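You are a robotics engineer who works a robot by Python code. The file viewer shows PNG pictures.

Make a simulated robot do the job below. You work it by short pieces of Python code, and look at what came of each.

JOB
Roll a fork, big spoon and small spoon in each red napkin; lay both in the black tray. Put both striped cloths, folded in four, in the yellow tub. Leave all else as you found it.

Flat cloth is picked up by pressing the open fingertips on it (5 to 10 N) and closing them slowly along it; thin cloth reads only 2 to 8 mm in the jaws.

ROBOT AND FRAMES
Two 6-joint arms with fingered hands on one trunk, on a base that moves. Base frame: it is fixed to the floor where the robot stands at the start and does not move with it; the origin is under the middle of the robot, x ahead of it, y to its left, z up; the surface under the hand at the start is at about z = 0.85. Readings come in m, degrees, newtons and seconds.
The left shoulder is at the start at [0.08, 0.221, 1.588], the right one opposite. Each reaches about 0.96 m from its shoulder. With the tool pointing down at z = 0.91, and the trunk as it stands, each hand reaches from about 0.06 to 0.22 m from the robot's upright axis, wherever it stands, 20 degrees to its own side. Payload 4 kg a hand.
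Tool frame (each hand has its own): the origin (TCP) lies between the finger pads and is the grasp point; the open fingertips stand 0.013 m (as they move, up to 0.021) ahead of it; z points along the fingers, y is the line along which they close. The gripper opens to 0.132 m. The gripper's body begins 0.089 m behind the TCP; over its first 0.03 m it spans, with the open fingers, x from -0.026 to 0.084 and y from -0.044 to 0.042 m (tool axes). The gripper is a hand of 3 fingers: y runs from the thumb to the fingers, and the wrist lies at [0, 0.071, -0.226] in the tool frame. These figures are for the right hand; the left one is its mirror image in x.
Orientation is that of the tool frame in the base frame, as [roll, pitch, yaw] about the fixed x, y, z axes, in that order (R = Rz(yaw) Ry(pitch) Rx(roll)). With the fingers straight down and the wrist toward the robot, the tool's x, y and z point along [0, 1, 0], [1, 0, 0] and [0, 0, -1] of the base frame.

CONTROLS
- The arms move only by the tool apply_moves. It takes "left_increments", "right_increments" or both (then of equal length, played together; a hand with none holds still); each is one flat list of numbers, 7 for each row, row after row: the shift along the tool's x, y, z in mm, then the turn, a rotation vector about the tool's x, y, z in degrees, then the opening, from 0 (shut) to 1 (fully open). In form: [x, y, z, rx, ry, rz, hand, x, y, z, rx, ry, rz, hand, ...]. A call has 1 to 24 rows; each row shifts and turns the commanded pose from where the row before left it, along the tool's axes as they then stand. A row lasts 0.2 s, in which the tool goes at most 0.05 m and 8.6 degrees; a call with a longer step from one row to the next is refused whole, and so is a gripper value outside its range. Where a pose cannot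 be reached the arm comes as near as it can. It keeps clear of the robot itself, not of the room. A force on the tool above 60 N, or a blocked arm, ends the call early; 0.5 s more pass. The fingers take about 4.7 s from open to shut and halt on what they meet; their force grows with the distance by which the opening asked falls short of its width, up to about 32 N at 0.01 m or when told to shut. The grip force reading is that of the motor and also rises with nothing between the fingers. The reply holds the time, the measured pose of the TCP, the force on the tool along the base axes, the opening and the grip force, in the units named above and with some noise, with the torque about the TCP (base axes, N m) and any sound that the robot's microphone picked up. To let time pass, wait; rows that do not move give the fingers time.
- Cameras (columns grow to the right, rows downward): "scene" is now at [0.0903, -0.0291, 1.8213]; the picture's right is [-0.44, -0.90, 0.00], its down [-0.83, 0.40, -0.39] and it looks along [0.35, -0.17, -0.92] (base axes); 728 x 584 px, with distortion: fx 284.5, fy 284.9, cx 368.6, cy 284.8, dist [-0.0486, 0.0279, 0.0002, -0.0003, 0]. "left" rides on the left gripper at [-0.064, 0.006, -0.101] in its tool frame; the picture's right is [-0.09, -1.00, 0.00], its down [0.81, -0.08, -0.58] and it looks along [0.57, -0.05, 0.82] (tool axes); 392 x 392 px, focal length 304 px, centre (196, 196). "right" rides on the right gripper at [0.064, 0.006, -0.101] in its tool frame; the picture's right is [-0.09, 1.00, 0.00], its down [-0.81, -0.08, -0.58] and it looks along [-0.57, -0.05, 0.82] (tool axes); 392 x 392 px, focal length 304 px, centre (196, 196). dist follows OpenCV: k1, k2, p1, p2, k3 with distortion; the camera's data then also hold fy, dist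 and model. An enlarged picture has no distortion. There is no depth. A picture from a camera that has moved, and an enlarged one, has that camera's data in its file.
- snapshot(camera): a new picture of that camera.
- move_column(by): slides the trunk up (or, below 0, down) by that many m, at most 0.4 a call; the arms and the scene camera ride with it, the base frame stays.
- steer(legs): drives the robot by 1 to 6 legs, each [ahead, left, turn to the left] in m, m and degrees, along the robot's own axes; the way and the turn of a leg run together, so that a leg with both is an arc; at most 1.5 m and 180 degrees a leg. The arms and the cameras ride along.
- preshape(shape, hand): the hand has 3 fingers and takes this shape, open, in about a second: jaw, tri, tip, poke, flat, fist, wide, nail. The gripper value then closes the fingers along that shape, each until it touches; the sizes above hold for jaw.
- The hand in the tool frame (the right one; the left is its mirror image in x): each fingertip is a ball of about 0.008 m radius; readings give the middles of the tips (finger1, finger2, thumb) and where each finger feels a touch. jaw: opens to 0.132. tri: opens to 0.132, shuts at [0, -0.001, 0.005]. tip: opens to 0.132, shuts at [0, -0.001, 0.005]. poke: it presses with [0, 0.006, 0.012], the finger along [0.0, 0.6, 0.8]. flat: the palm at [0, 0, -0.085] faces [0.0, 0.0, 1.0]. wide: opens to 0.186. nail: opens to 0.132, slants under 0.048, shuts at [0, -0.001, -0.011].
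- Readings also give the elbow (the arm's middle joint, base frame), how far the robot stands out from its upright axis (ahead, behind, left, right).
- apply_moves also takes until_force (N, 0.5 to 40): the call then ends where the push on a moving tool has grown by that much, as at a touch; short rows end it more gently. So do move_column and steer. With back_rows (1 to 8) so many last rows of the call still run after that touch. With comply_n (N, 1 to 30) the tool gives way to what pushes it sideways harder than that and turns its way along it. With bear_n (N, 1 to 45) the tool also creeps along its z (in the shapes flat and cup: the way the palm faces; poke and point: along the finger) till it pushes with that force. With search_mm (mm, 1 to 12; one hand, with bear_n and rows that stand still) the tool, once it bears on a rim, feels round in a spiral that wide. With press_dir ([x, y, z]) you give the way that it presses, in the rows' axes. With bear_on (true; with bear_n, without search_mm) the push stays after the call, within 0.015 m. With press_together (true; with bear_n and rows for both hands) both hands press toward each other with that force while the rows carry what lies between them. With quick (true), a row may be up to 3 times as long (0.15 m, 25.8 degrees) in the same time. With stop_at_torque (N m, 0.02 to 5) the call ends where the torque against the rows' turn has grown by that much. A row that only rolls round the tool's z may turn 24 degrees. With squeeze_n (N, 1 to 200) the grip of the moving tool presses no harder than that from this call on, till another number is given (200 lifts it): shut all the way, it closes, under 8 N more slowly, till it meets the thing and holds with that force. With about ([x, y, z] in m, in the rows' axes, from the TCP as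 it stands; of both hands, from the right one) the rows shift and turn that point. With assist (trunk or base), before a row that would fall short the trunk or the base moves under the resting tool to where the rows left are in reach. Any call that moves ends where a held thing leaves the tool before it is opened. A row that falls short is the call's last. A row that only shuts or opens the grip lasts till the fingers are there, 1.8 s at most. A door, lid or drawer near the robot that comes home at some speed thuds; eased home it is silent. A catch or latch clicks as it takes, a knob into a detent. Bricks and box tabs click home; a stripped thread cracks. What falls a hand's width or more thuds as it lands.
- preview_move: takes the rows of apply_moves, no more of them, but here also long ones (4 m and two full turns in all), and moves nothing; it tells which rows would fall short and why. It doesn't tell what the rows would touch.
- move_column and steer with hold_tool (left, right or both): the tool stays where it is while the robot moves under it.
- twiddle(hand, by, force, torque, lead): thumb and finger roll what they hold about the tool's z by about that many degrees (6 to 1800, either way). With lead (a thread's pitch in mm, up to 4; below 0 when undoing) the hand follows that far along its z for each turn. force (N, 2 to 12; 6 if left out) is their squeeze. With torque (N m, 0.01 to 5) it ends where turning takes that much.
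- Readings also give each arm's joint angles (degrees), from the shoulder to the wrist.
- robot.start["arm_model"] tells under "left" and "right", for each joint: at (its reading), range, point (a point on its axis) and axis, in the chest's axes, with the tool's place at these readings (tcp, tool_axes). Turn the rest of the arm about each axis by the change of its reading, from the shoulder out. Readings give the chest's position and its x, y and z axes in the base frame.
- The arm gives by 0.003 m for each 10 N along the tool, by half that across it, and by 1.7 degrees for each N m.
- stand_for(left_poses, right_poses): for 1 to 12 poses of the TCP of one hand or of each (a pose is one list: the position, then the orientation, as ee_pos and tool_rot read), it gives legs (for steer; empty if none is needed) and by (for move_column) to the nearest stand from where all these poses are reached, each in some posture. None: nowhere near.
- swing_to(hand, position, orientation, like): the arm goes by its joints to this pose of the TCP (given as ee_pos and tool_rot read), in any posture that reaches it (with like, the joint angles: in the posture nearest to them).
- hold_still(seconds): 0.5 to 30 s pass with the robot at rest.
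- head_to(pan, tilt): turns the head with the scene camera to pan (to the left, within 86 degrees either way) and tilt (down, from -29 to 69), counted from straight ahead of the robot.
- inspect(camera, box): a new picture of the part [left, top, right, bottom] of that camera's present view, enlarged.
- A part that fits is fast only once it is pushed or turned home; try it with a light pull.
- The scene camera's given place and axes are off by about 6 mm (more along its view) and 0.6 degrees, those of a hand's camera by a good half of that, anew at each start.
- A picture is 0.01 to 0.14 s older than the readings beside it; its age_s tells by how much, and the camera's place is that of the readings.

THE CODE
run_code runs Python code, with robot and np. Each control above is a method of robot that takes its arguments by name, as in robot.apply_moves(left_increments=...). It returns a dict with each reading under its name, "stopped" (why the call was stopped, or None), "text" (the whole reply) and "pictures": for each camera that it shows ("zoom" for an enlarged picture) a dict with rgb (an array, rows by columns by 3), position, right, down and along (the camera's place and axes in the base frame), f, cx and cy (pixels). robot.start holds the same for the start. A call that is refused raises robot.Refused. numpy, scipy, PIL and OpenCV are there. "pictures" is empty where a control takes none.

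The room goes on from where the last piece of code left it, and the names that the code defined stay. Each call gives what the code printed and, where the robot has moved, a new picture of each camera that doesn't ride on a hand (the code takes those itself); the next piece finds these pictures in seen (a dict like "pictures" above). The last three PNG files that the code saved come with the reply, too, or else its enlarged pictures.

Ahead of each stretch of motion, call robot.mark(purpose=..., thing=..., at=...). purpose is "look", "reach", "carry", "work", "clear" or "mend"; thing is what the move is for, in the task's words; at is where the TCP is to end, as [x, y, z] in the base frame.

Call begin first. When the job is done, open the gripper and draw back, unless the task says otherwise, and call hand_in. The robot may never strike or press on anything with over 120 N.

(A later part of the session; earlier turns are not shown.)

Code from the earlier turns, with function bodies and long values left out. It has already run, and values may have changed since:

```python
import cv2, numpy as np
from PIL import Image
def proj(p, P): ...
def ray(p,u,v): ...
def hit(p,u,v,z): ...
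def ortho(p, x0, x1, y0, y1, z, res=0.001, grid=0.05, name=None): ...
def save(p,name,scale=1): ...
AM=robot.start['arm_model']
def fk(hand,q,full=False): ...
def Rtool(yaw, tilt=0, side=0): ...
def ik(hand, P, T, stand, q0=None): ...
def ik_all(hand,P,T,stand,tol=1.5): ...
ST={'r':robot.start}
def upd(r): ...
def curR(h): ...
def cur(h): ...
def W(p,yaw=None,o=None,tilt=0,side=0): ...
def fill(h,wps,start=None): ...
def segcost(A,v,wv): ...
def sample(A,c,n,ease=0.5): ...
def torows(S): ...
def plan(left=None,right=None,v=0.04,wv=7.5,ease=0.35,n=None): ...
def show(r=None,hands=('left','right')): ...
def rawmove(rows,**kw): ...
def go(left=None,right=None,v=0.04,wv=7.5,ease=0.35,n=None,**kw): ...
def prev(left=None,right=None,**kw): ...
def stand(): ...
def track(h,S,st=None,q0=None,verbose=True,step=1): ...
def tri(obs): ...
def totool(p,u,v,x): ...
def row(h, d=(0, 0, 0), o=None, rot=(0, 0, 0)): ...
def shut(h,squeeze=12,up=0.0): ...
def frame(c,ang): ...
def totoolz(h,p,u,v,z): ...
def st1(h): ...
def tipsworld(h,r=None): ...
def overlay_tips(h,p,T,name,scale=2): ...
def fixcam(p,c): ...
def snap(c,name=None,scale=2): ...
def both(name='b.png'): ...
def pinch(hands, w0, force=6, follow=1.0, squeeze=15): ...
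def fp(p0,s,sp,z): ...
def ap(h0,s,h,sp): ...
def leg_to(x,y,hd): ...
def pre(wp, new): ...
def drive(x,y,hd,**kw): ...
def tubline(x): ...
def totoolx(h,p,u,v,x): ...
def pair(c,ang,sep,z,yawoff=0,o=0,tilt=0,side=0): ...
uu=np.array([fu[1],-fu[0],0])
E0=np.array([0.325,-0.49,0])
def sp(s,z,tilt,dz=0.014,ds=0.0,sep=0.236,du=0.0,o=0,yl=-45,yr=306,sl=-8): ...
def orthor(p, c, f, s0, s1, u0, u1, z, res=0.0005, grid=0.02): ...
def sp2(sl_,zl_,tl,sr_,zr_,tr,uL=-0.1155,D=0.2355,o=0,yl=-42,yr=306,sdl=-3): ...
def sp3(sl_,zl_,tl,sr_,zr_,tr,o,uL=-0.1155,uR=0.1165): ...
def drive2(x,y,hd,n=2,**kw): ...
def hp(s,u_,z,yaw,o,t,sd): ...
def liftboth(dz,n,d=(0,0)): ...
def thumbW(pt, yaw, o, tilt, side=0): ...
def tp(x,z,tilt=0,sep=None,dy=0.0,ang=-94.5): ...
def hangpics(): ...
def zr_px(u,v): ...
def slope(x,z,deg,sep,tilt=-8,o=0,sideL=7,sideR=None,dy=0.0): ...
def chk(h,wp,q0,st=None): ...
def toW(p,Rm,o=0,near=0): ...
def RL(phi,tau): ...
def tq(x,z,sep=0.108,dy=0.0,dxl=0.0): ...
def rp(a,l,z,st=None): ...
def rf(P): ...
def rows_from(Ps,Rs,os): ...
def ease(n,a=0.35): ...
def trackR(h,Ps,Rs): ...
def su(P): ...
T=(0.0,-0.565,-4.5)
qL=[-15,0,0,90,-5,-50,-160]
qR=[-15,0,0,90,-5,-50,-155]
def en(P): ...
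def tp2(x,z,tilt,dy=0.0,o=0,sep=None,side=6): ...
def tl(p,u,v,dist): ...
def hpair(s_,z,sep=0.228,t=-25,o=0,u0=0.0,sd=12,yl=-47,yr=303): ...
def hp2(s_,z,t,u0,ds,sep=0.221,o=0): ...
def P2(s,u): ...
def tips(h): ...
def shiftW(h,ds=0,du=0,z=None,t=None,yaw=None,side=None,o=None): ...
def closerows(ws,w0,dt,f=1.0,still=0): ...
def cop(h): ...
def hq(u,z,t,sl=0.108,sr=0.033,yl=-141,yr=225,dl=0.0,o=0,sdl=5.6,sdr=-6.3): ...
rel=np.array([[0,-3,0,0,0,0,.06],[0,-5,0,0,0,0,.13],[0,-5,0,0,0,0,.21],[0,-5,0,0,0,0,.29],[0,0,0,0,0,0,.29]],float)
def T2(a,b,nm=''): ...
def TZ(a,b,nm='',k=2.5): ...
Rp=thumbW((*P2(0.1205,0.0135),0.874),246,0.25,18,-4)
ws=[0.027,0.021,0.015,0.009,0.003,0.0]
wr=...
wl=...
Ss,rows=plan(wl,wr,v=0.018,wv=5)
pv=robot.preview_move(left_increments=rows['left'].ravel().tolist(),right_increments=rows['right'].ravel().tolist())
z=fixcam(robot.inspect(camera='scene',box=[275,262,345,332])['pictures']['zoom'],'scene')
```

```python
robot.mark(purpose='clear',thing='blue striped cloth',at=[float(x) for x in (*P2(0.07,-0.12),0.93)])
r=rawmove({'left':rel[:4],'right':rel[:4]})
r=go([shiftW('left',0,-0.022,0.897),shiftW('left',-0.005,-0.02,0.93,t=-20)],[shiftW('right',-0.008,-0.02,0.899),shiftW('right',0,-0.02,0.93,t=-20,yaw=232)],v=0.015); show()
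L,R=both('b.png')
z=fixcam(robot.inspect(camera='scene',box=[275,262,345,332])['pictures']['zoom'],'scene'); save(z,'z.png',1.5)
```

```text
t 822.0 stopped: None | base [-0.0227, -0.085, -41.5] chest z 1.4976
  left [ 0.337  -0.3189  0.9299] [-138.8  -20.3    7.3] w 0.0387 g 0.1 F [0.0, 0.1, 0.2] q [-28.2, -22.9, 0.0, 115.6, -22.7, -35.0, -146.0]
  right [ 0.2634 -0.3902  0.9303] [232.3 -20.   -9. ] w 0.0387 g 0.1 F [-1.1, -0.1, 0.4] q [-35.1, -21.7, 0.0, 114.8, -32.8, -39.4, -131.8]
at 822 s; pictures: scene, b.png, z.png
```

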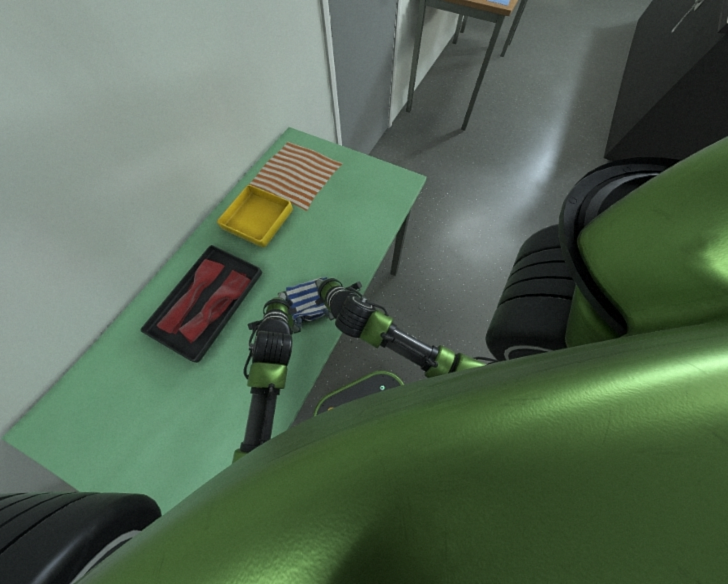

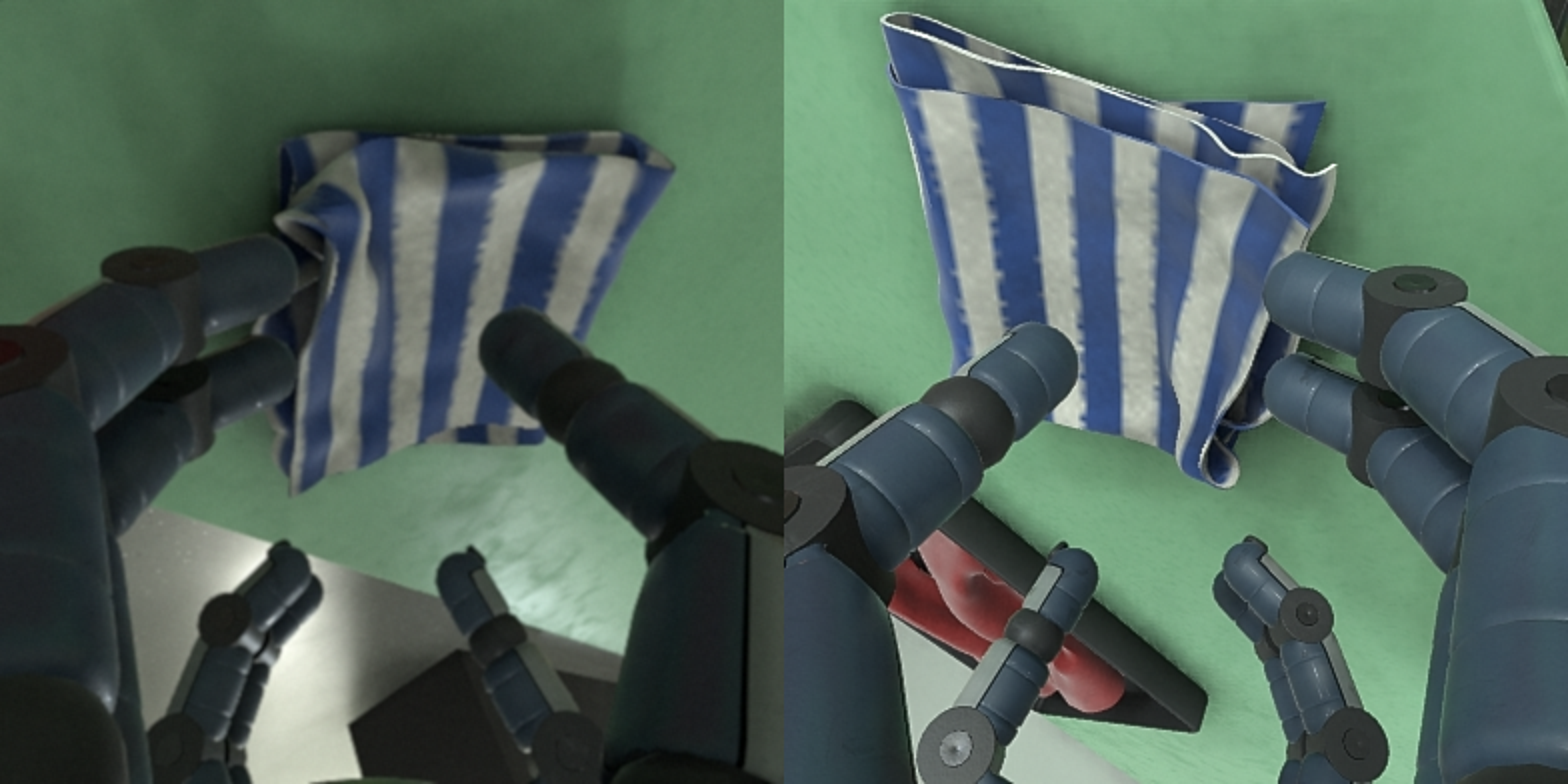

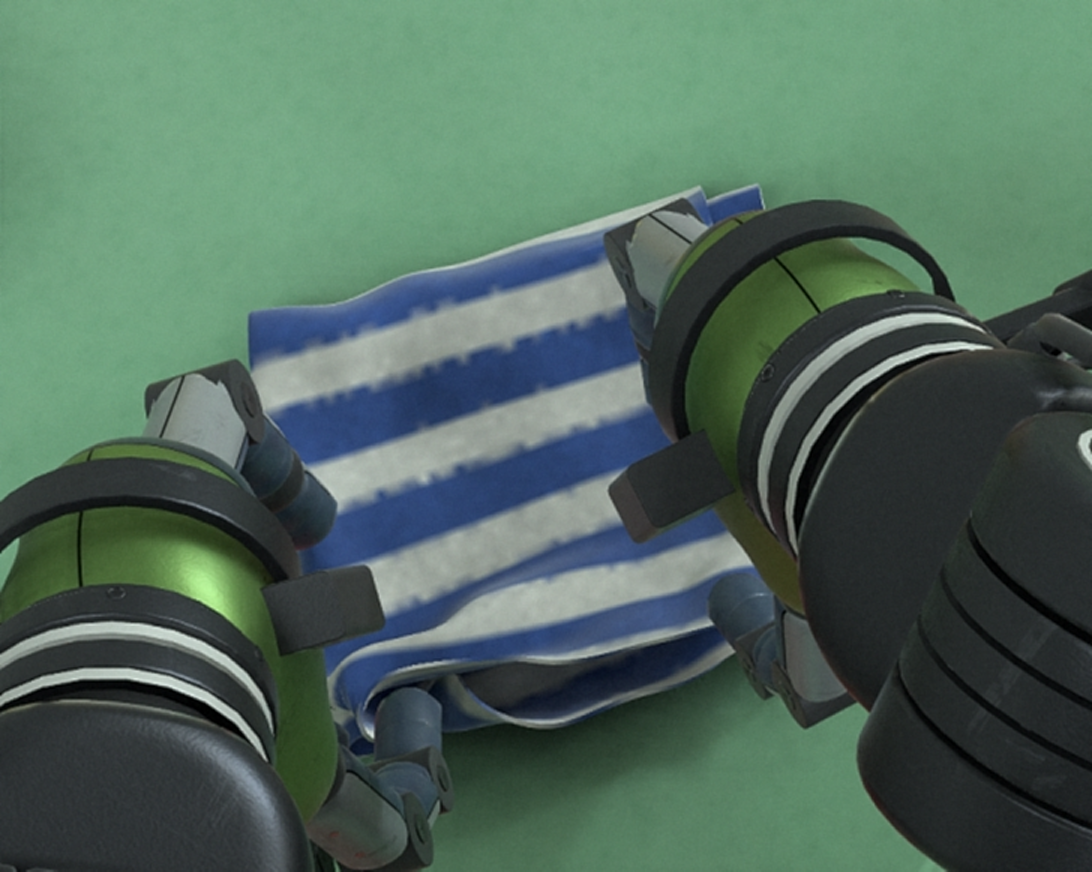

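```python
robot.mark(purpose='reach',thing='blue striped cloth',at=[float(x) for x in (*P2(0.073,-0.015),0.865)])
wl=[hp(0.116,-0.06,0.928,-139,0.25,-6,6.5),hp(0.112,-0.012,0.905,-139,0.22,5,6.5)]
wr=[hp(0.028,-0.06,0.928,226,0.25,-6,-7),hp(0.034,-0.012,0.905,222,0.22,5,-6.5)]
r=go(wl,wr,v=0.03); show()
L,R=both('b.png')
z=fixcam(robot.inspect(camera='scene',box=[275,262,345,332])['pictures']['zoom'],'scene'); save(z,'z.png',1.5)
```

```text
t 823.6 stopped: None | base [-0.0227, -0.085, -41.5] chest z 1.4976
  left [ 0.4007 -0.4066  0.9052] [-139.1    5.3    6.3] w 0.0301 g 0.0 F [0.7, 0.3, 0.5] q [-20.2, 7.2, 0.0, 90.1, -2.8, -62.1, -164.2]
  right [ 0.3418 -0.4581  0.9055] [221.8   5.   -6.9] w 0.0285 g 0.1 F [-0.7, 0.3, -0.1] q [-23.1, 5.6, 0.0, 92.1, -13.1, -64.4, -145.4]
at 824 s; pictures: scene, b.png, z.png
```

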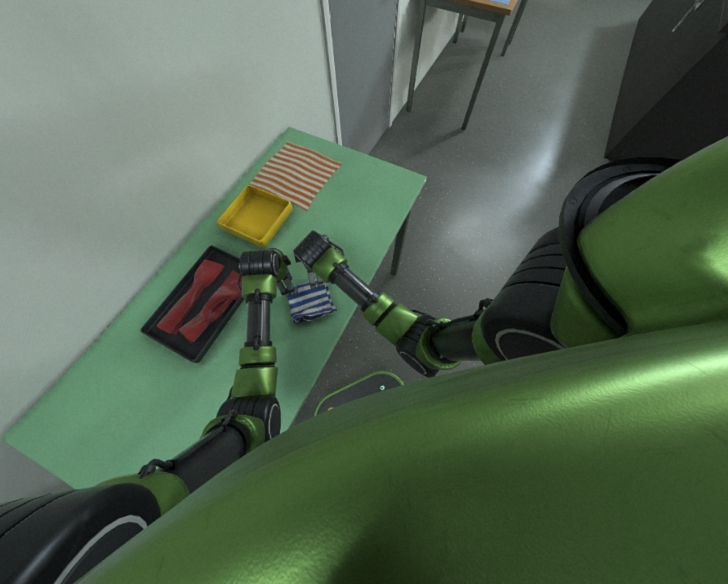

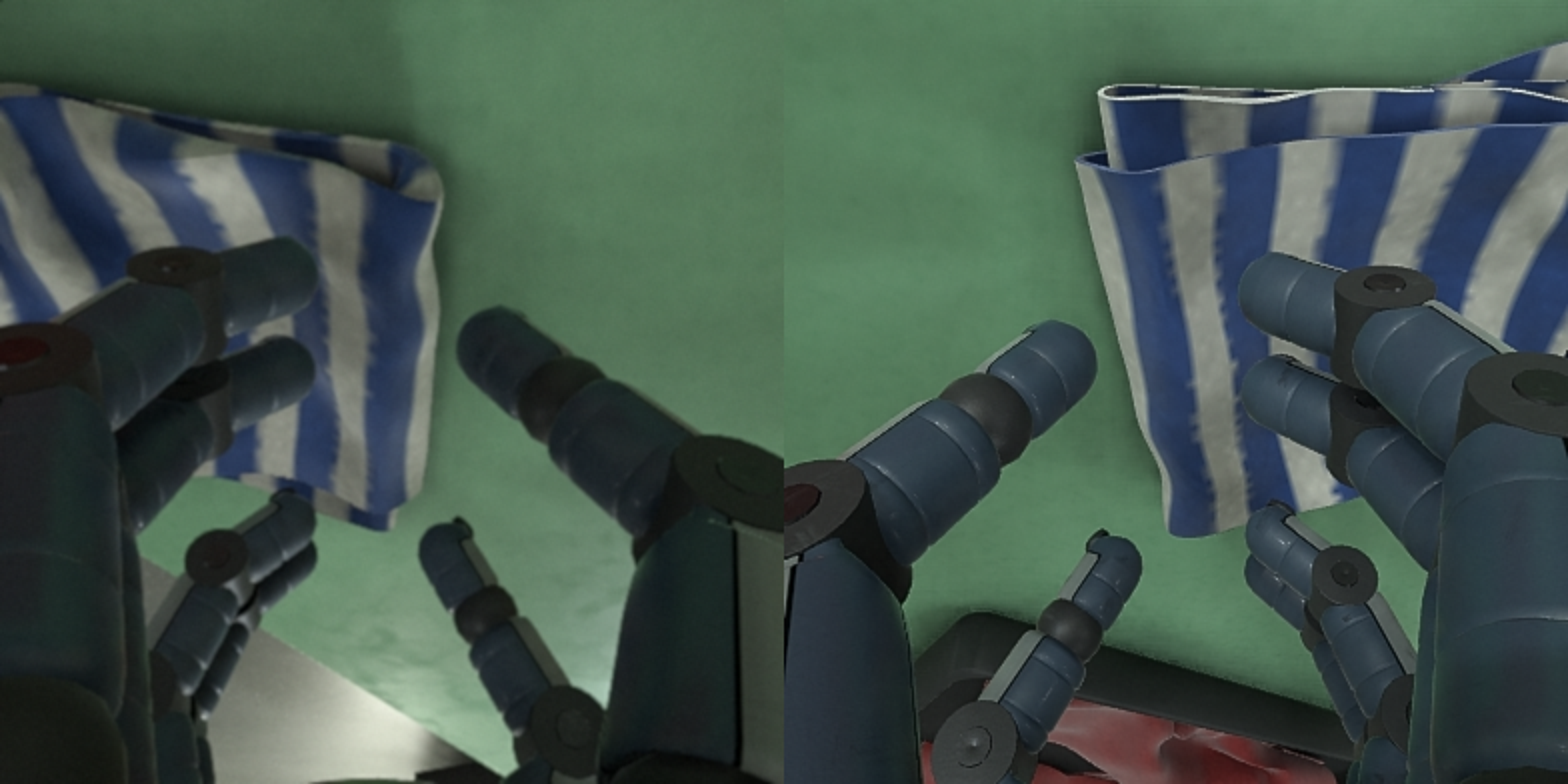

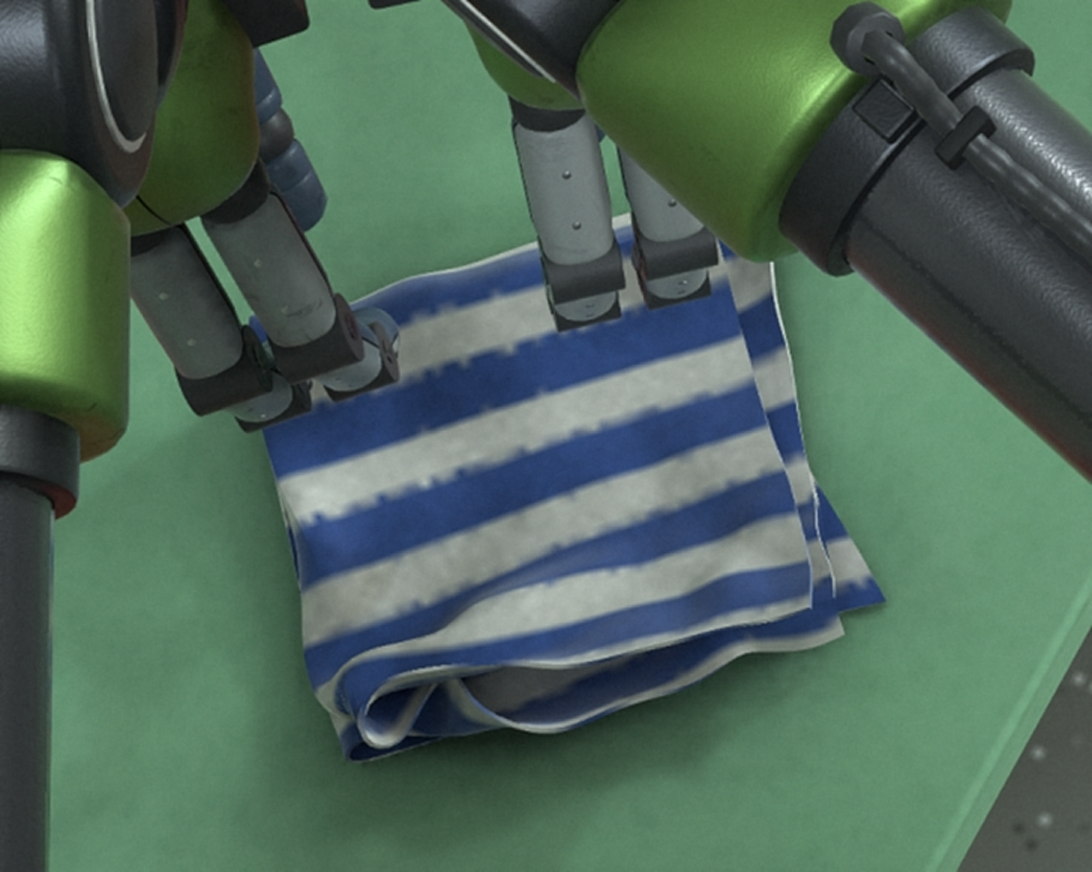

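```python
T2((420,492),(1076,160),'outer right'); T2((392,527),(1100,93),'inner right'); T2((440,200),(1172,532),'left')
a=orthor(L,E0,uu,-0.09,0.04,-0.16,0.02,0.866,res=0.00025,grid=0.01); b=orthor(R,E0,uu,-0.09,0.04,-0.16,0.02,0.866,res=0.00025,grid=0.01)
Image.fromarray(np.hstack([a,b])).save('o.png')
for h in ('left','right'): print(h,[(su(t),round(t[2],4)) for t in tips(h)])
```

```text
outer right (0.0102, 0.0015) 0.8549 [array([0.5, 0.1]), array([ 0.9, -0.1])]
inner right (-0.0051, -0.0068) 0.8608 [array([0.7, 0.1]), array([ 1.4, -0.2])]
left (0.1308, -0.0075) 0.8757 [array([-0.9, -0.1]), array([-0.5,  0.1])]
left [((0.1231, -0.036), np.float64(0.9013)), ((0.0998, -0.0362), np.float64(0.9046)), ((0.1119, 0.0113), np.float64(0.8993))]
right [((0.0223, -0.0353), np.float64(0.8997)), ((0.045, -0.0343), np.float64(0.9032)), ((0.0338, 0.0117), np.float64(0.8995))]
at 824 s; pictures: o.png
```

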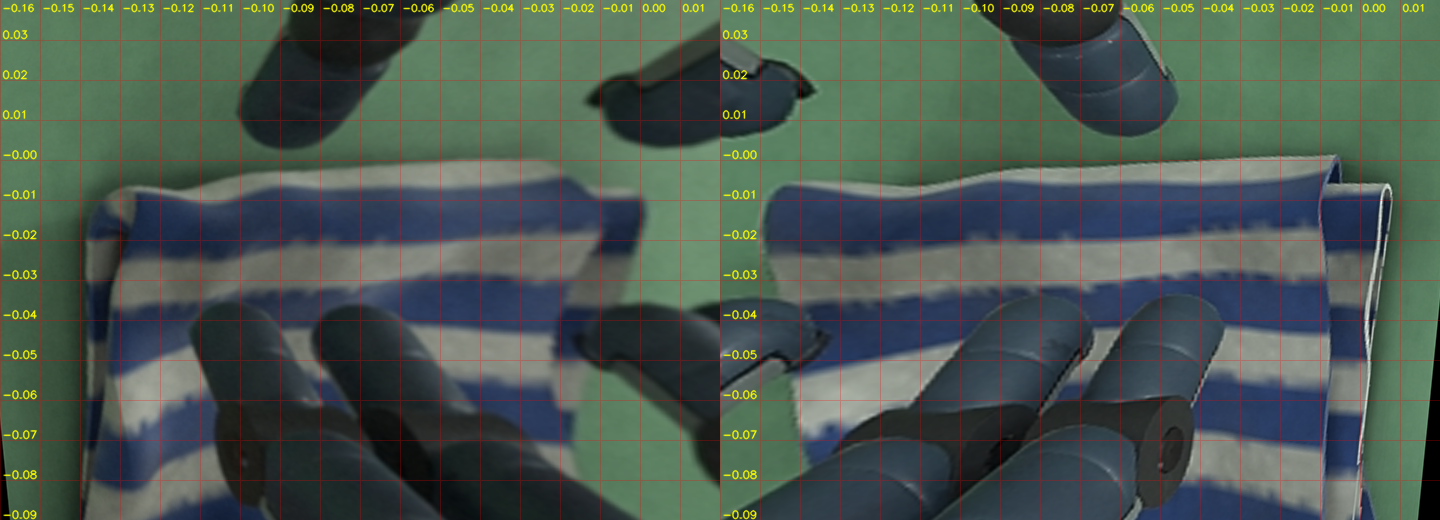

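```python
w0=0.033; o0=w0/0.132
Lp=thumbW((*P2(0.1105,0.0085),0.8635),-139,o0,4,7); Rp=thumbW((*P2(0.0345,0.011),0.8635),222,o0,4,-7)
r=go([Lp],[Rp],v=0.015)
r=upd(robot.hold_still(seconds=0.5)); T0={h:(np.array(r[h+'_contact_force']),np.array(r[h+'_wrist_torque'])) for h in ('left','right')}
print(T0)
robot.mark(purpose='work',thing='blue striped cloth',at=[float(x) for x in (*P2(0.073,-0.03),0.865)])
r=rawmove({h:np.array([row(h)]*5) for h in ('left','right')},bear_n=7)
for h in ('left','right'): cop(h); print([(su(t),round(t[2],4)) for t in tips(h)])
L,R=both('b.png')
```

```text
{'left': (array([ 0.6, -0.8,  1.1]), array([0.13, 0.09, 0.  ])), 'right': (array([-0.5,  0.3, -0.4]), array([-0.08, -0.09, -0.02]))}
left dF [ 1.   0.1 -5.7] dT [-0.058 -0.011  0.003] cop y 0.0098 w 0.0322 [None, None, [-0.0052, -0.0273, 0.0145]]
[((0.1223, -0.0419), np.float64(0.8628)), ((0.0981, -0.0407), np.float64(0.8646)), ((0.1096, 0.0081), np.float64(0.8615))]
right dF [ 0.9  0.3 -9. ] dT [-0.118  0.114 -0.019] cop y 0.0128 w 0.0313 [None, None, [0.0049, -0.027, 0.0151]]
[((0.0221, -0.0376), np.float64(0.8611)), ((0.0469, -0.037), np.float64(0.8648)), ((0.0348, 0.012), np.float64(0.8614))]
at 827 s; pictures: scene, b.png
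```

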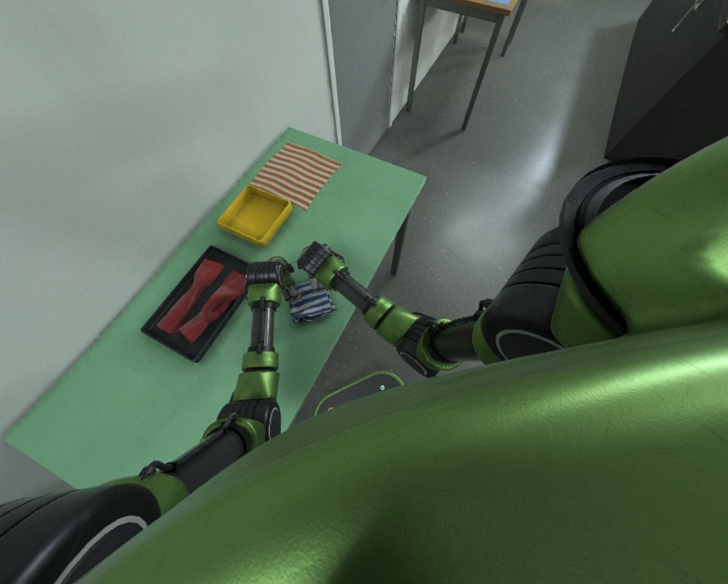

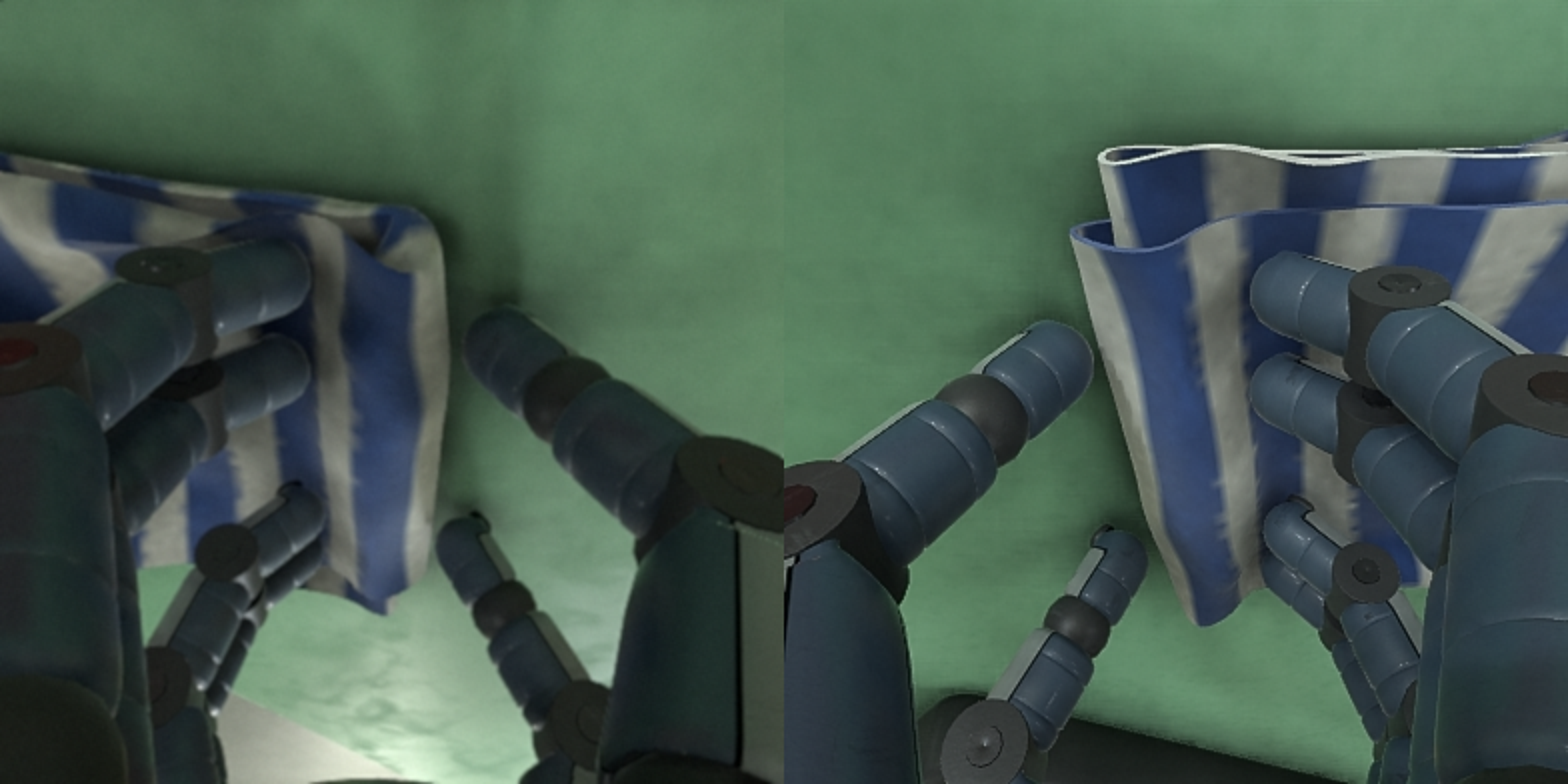

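```python
rows=closerows([0.029,0.025,0.021,0.017],0.033,[1.0,0.8,0.8,1.0],still=1)+[[0,0,0,0,0,0,0.017/0.132]]
r=rawmove({h:np.array(rows,float) for h in ('left','right')},bear_n=7,squeeze_n=22)
for h in ('left','right'): cop(h); print([(su(t),round(t[2],4)) for t in tips(h)])
L,R=both('b.png')
```

```text
left dF [ 0.9  0.4 -5.1] dT [ 0.003 -0.024  0.018] cop y -0.0015 w 0.0127 [None, None, [-0.0051, -0.0103, 0.013]]
[((0.1227, -0.0351), np.float64(0.8625)), ((0.0994, -0.0344), np.float64(0.8637)), ((0.1093, -0.0138), np.float64(0.8614))]
right dF [-1.5  0.5 -7.3] dT [-0.012  0.013  0.013] cop y 0.0009 w 0.0109 [None, None, [0.0044, -0.0101, 0.0128]]
[((0.0229, -0.0309), np.float64(0.8619)), ((0.0474, -0.0345), np.float64(0.8631)), ((0.0351, -0.0112), np.float64(0.8605))]
at 829 s; pictures: scene, b.png
```

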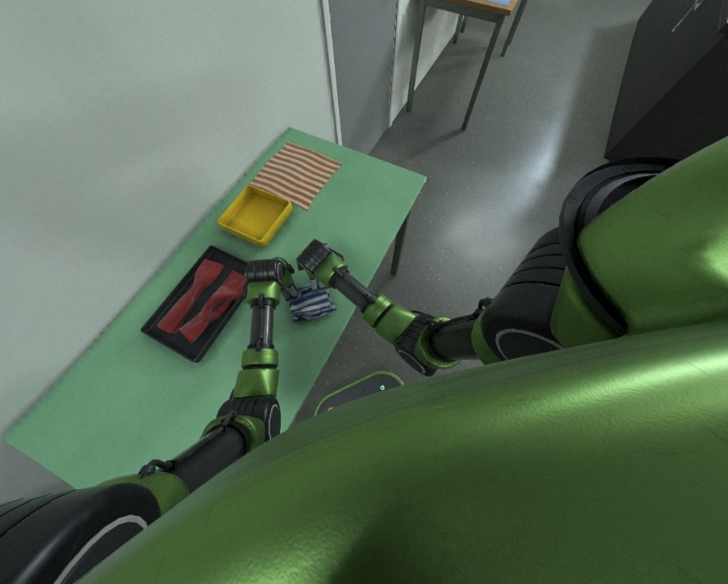

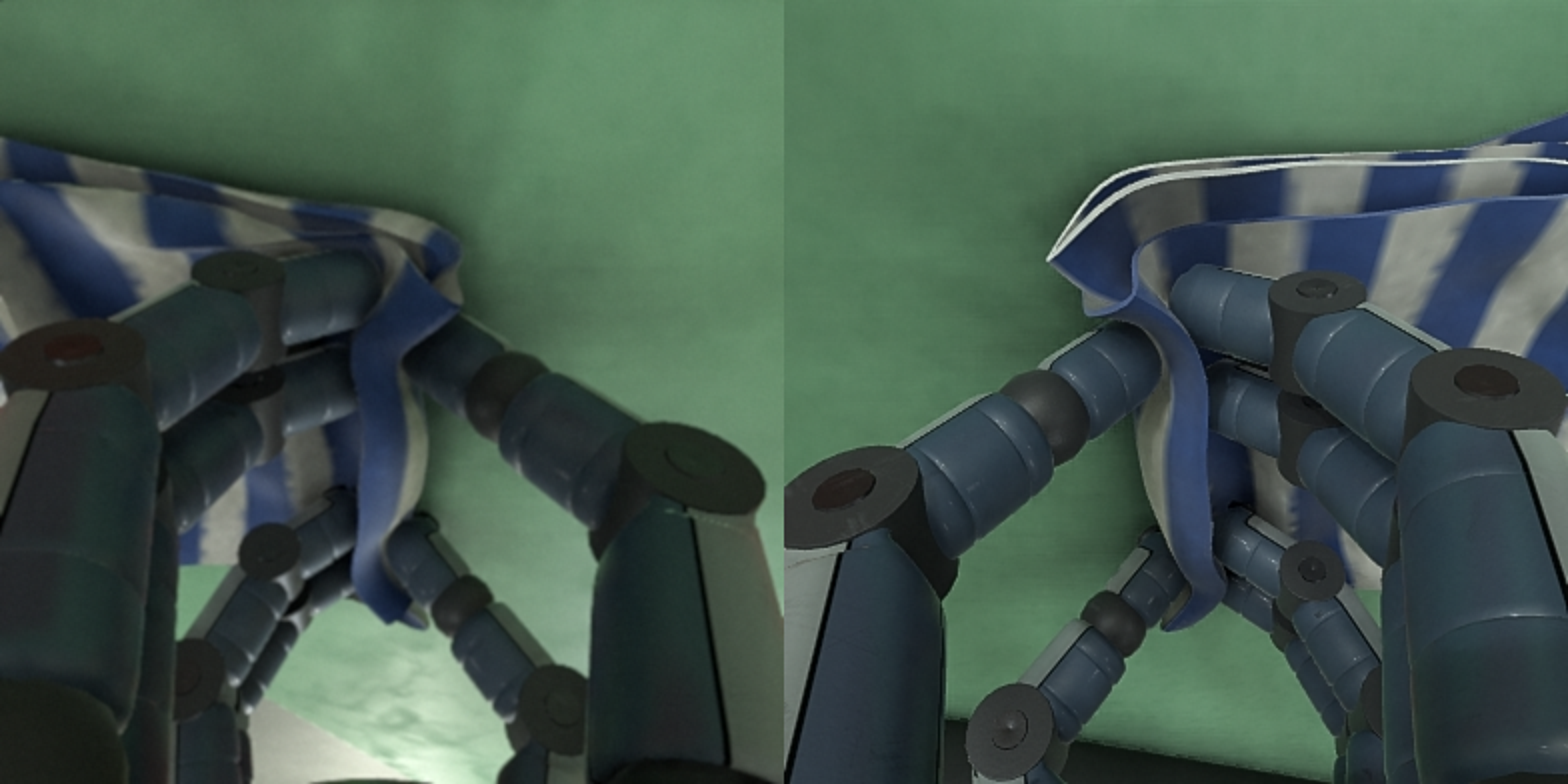

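```python
rows=closerows([0.013,0.009,0.005,0.0],0.017,[0.6,0.6,0.4,0.0],f=0.5)+[[0,0,0,0,0,0,0]]*2
r=rawmove({h:np.array(rows,float) for h in ('left','right')},bear_n=6,squeeze_n=22)
for h in ('left','right'): st1(h); print(su(cur(h)[:3]),cur(h))
L,R=both('b.png')
for cz in (1.4976,1.48,1.465):
    st=(*T,cz)
    for x,zz,t in [(0.505,1.03,0),(0.70,0.892,2),(0.725,0.874,4),(0.725,0.874,-5)]:
        Lp,Rp=tp2(x,zz,t,sep=0.074,side=7)
        print(cz,x,t,chk('left',Lp,qL,st),chk('right',Rp,qR,st))
```

```text
[0.3892, -0.3962, 0.8652] w 0.0087 g 21.6 F [0.8, -2.3, 5.6] touch None tips [[-0.0123, 0.0083, 0.0026], [0.0115, 0.0071, 0.0037], [-0.0008, -0.0089, 0.001]]
(0.1102, -0.0279) [   0.3892   -0.3962    0.8652 -139.6024    9.0335    6.9871    0.    ]
[0.335, -0.448, 0.8654] w 0.0068 g 21.9 F [1.8, 0.0, 4.8] touch None tips [[0.0116, 0.0067, 0.0029], [-0.0116, 0.008, 0.0035], [0.0003, -0.0076, 0.0016]]
(0.0353, -0.0249) [  0.335   -0.448    0.8654 222.6706   9.0373  -6.7846   0.    ]
1.4976 0.505 0 (array([ -23.,    4.,  114.,  -10.,  -79., -156.]), np.float64(0.0)) (array([ -25.,    5.,  113.,  -11.,  -79., -154.]), np.float64(0.0))
1.4976 0.7 2 (array([ -15.,   35.,   45.,   -6.,  -42., -159.]), np.float64(0.0)) (array([ -16.,   36.,   44.,   -7.,  -42., -157.]), np.float64(0.0))
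1.4976 0.725 4 (array([ -14.,   51.,   12.,   -7.,  -26., -157.]), np.float64(4.0)) (array([ -16.,   51.,   12.,   -9.,  -26., -155.]), np.float64(6.3))
1.4976 0.725 -5 (array([ -15.,   37.,   37.,  -11.,  -29., -155.]), np.float64(0.0)) (array([ -16.,   38.,   34.,  -13.,  -28., -152.]), np.float64(0.0))
1.48 0.505 0 (array([ -23.,    5.,  116.,  -10.,  -82., -157.]), np.float64(0.0)) (array([ -25.,    6.,  115.,  -11.,  -82., -155.]), np.float64(0.0))
1.48 0.7 2 (array([ -15.,   34.,   50.,   -6.,  -46., -160.]), np.float64(0.0)) (array([ -16.,   35.,   49.,   -7.,  -45., -158.]), np.float64(0.0))
1.48 0.725 4 (array([ -14.,   46.,   24.,   -5.,  -35., -160.]), np.float64(0.0)) (array([ -15.,   50.,   18.,   -7.,  -32., -157.]), np.float64(0.0))
1.48 0.725 -5 (array([ -15.,   35.,   43.,  -10.,  -34., -157.]), np.float64(0.0)) (array([ -16.,   36.,   41.,  -11.,  -33., -154.]), np.float64(0.0))
1.465 0.505 0 (array([ -23.,    6.,  117.,  -10.,  -84., -157.]), np.float64(0.0)) (array([ -25.,    7.,  116.,  -11.,  -84., -155.]), np.float64(0.0))
1.465 0.7 2 (array([ -15.,   33.,   54.,   -5.,  -49., -160.]), np.float64(0.0)) (array([ -16.,   34.,   52.,   -6.,  -48., -158.]), np.float64(0.0))
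1.465 0.725 4 (array([ -14.,   43.,   33.,   -5.,  -40., -160.]), np.float64(0.0)) (array([ -15.,   45.,   30.,   -6.,  -39., -158.]), np.float64(0.0))
1.465 0.725 -5 (array([ -15.,   34.,   48.,   -9.,  -37., -158.]), np.float64(0.0)) (array([ -16.,   35.,   46.,  -10.,  -37., -155.]), np.float64(0.0))
at 830 s; pictures: scene, b.png
```

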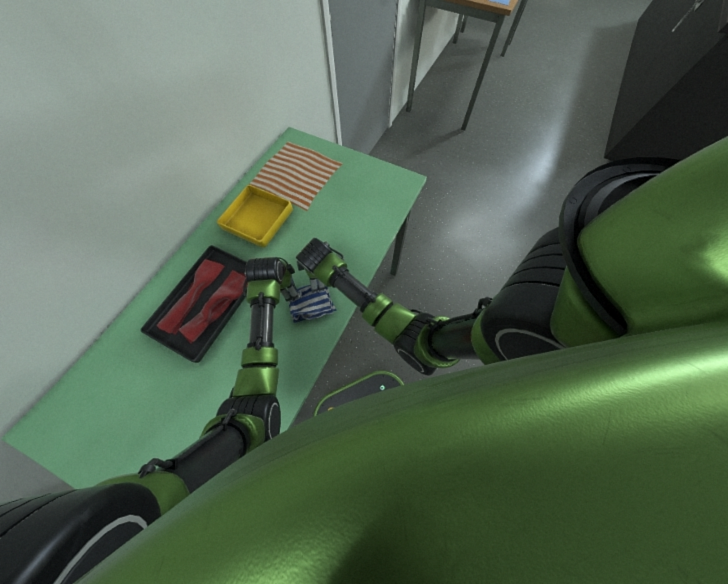

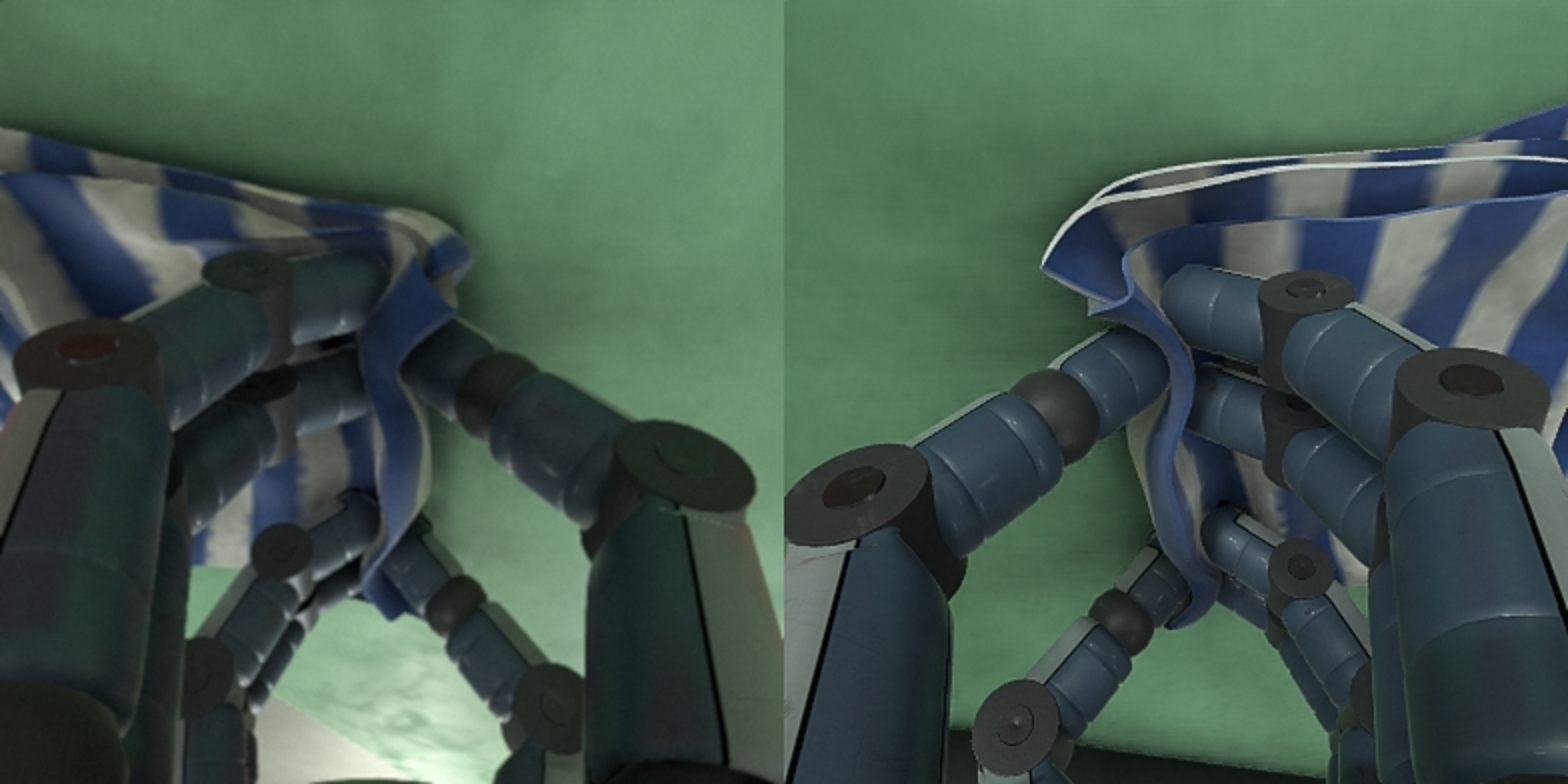

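```python
def tp3(x,z,t,dy=0.007,o=0,sep=0.0735,side=7):
    a,b=tp2(x,z,t,dy,o,sep,side); a[3]-=2; b[3]-=0; return a,b
robot.mark(purpose='carry',thing='blue striped cloth',at=[0.72,float(tubline(0.72)),0.876])
Lc,Rc=[pre(w,T) for w in tp3(0.505,1.045,3)]
print(Lc,Rc,su(Lc[:3]),su(Rc[:3]))
L1=shiftW('left',-0.0007,-0.004,0.90,t=8); R1=shiftW('right',0.0007,-0.004,0.90,t=8)
r=go([L1,Lc],[R1,Rc],v=0.022); show()
L,R=both('b.png')
z=fixcam(robot.inspect(camera='scene',box=[265,232,345,312])['pictures']['zoom'],'scene'); save(z,'z.png',1.5)
```

```text
[   0.3887   -0.383     1.045  -133.5       3.        7.        0.    ] [  0.34    -0.4381   1.045  228.5      3.      -7.       0.    ] (0.1185, -0.0381) (0.0456, -0.0291)
t 832.8 stopped: None | base [-0.0227, -0.085, -41.5] chest z 1.4976
  left [ 0.3889 -0.3818  1.0428] [-133.8    3.2    7.1] w 0.0047 g 10.4 F [-0.1, -0.6, 0.3] q [-20.8, 6.1, 0.0, 114.7, -6.0, -83.7, -160.0]
  right [ 0.3391 -0.4373  1.0425] [228.7   3.   -6.8] w 0.0053 g 9.4 F [-0.1, 0.3, -0.9] q [-25.2, 7.7, 0.0, 112.7, -9.9, -83.9, -154.7]
at 834 s; pictures: scene, b.png, z.png
```

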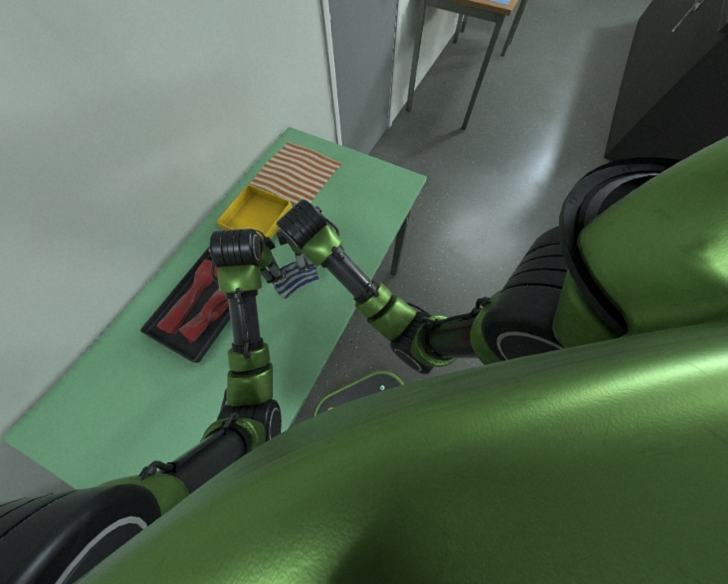

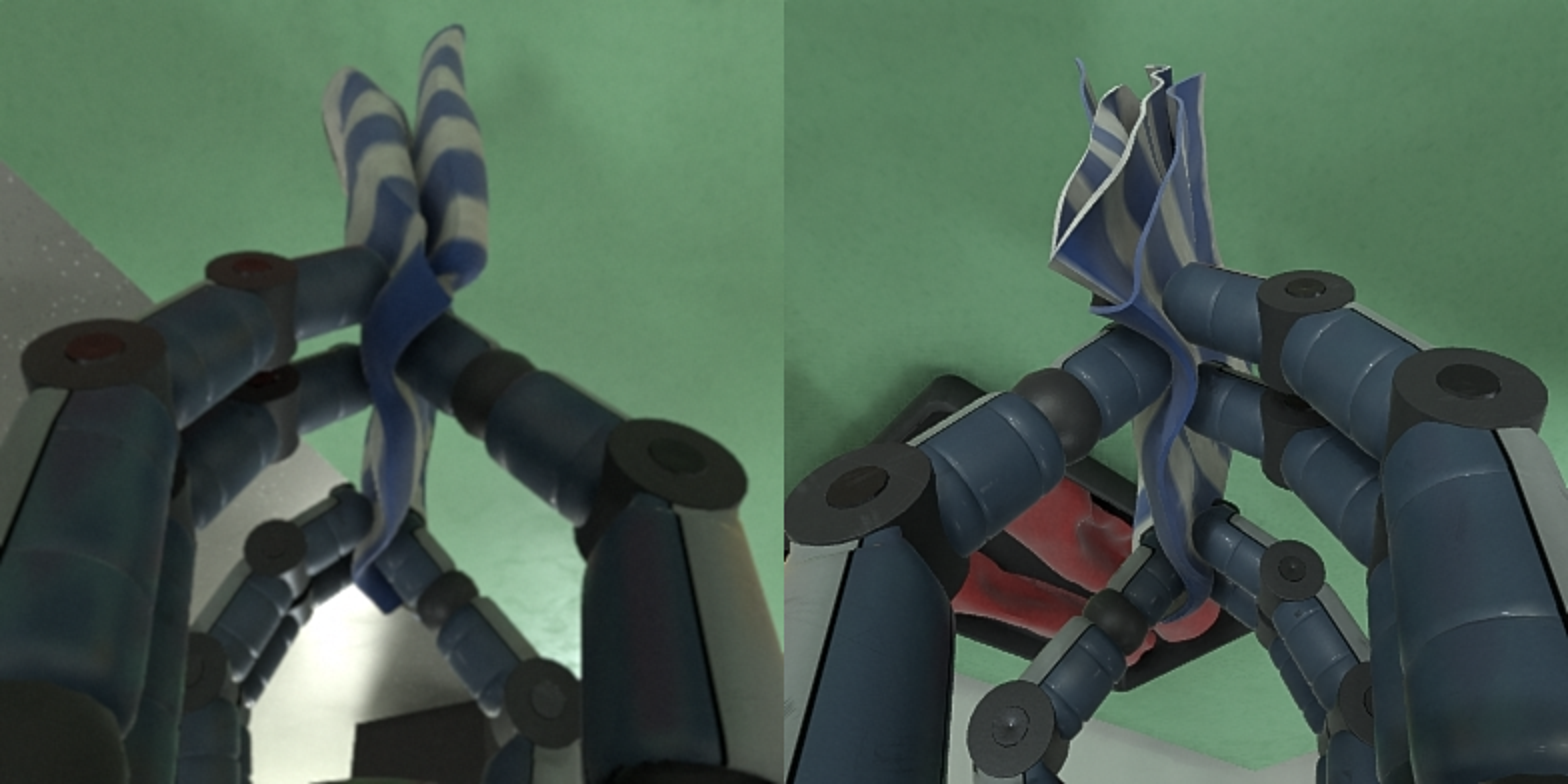

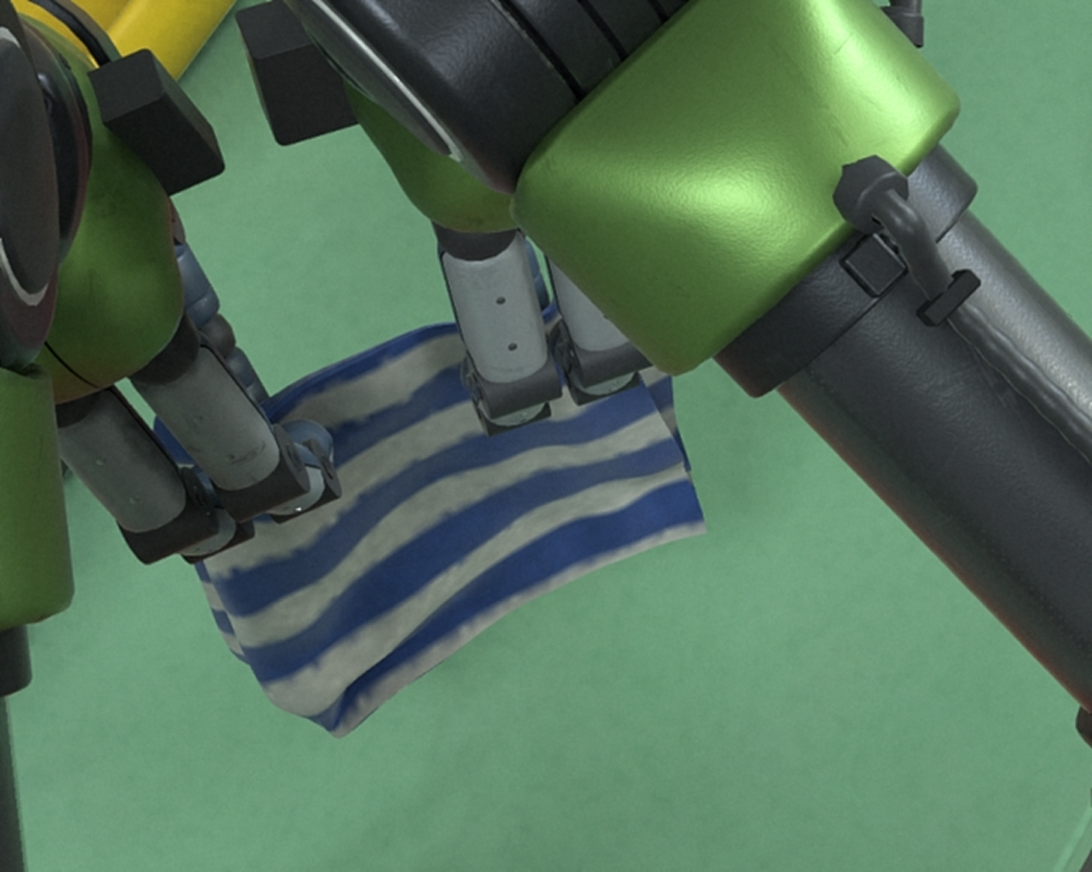

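```python
r=drive2(*T)
r=upd(robot.move_column(by=-0.028)); show(r)
L,R=both('b.png')
p=snap('scene'); uv=proj(p,np.array([0.62,-0.61,0.89])); print(uv)
z=fixcam(robot.inspect(camera='scene',box=[int(uv[0]-60),int(uv[1]-50),int(uv[0]+60),int(uv[1]+50)])['pictures']['zoom'],'scene'); save(z,'z.png',1.5)
```

```text
t 838.2 stopped: None | base [-0.005, -0.5684, -5.4] chest z 1.4976
  left [ 0.5045 -0.5608  1.0428] [-97.2   3.2   7. ] w 0.0047 g 10.1 F [0.9, 0.0, 0.5] q [-20.9, 6.2, 0.0, 114.6, -6.0, -83.8, -159.9]
  right [ 0.4979 -0.6348  1.0421] [265.3   3.1  -6.9] w 0.005 g 9.8 F [-0.7, 0.2, -1.0] q [-25.1, 7.7, 0.0, 112.6, -9.9, -83.9, -154.7]
t 839.3 stopped: None | base [-0.005, -0.5683, -5.4] chest z 1.4691
  left [ 0.5046 -0.559   1.0154] [-97.2   3.2   7.1] w 0.0047 g 9.7 F [0.5, -0.4, 0.7] q [-20.8, 6.3, 0.0, 114.7, -6.0, -83.9, -160.0]
  right [ 0.498  -0.6328  1.0148] [265.3   3.   -6.8] w 0.005 g 10.1 F [-0.6, 0.3, 0.1] q [-25.2, 7.8, 0.0, 112.7, -9.9, -84.1, -154.8]
[286.5721 252.3334]
at 840 s; pictures: scene, b.png, z.png
```

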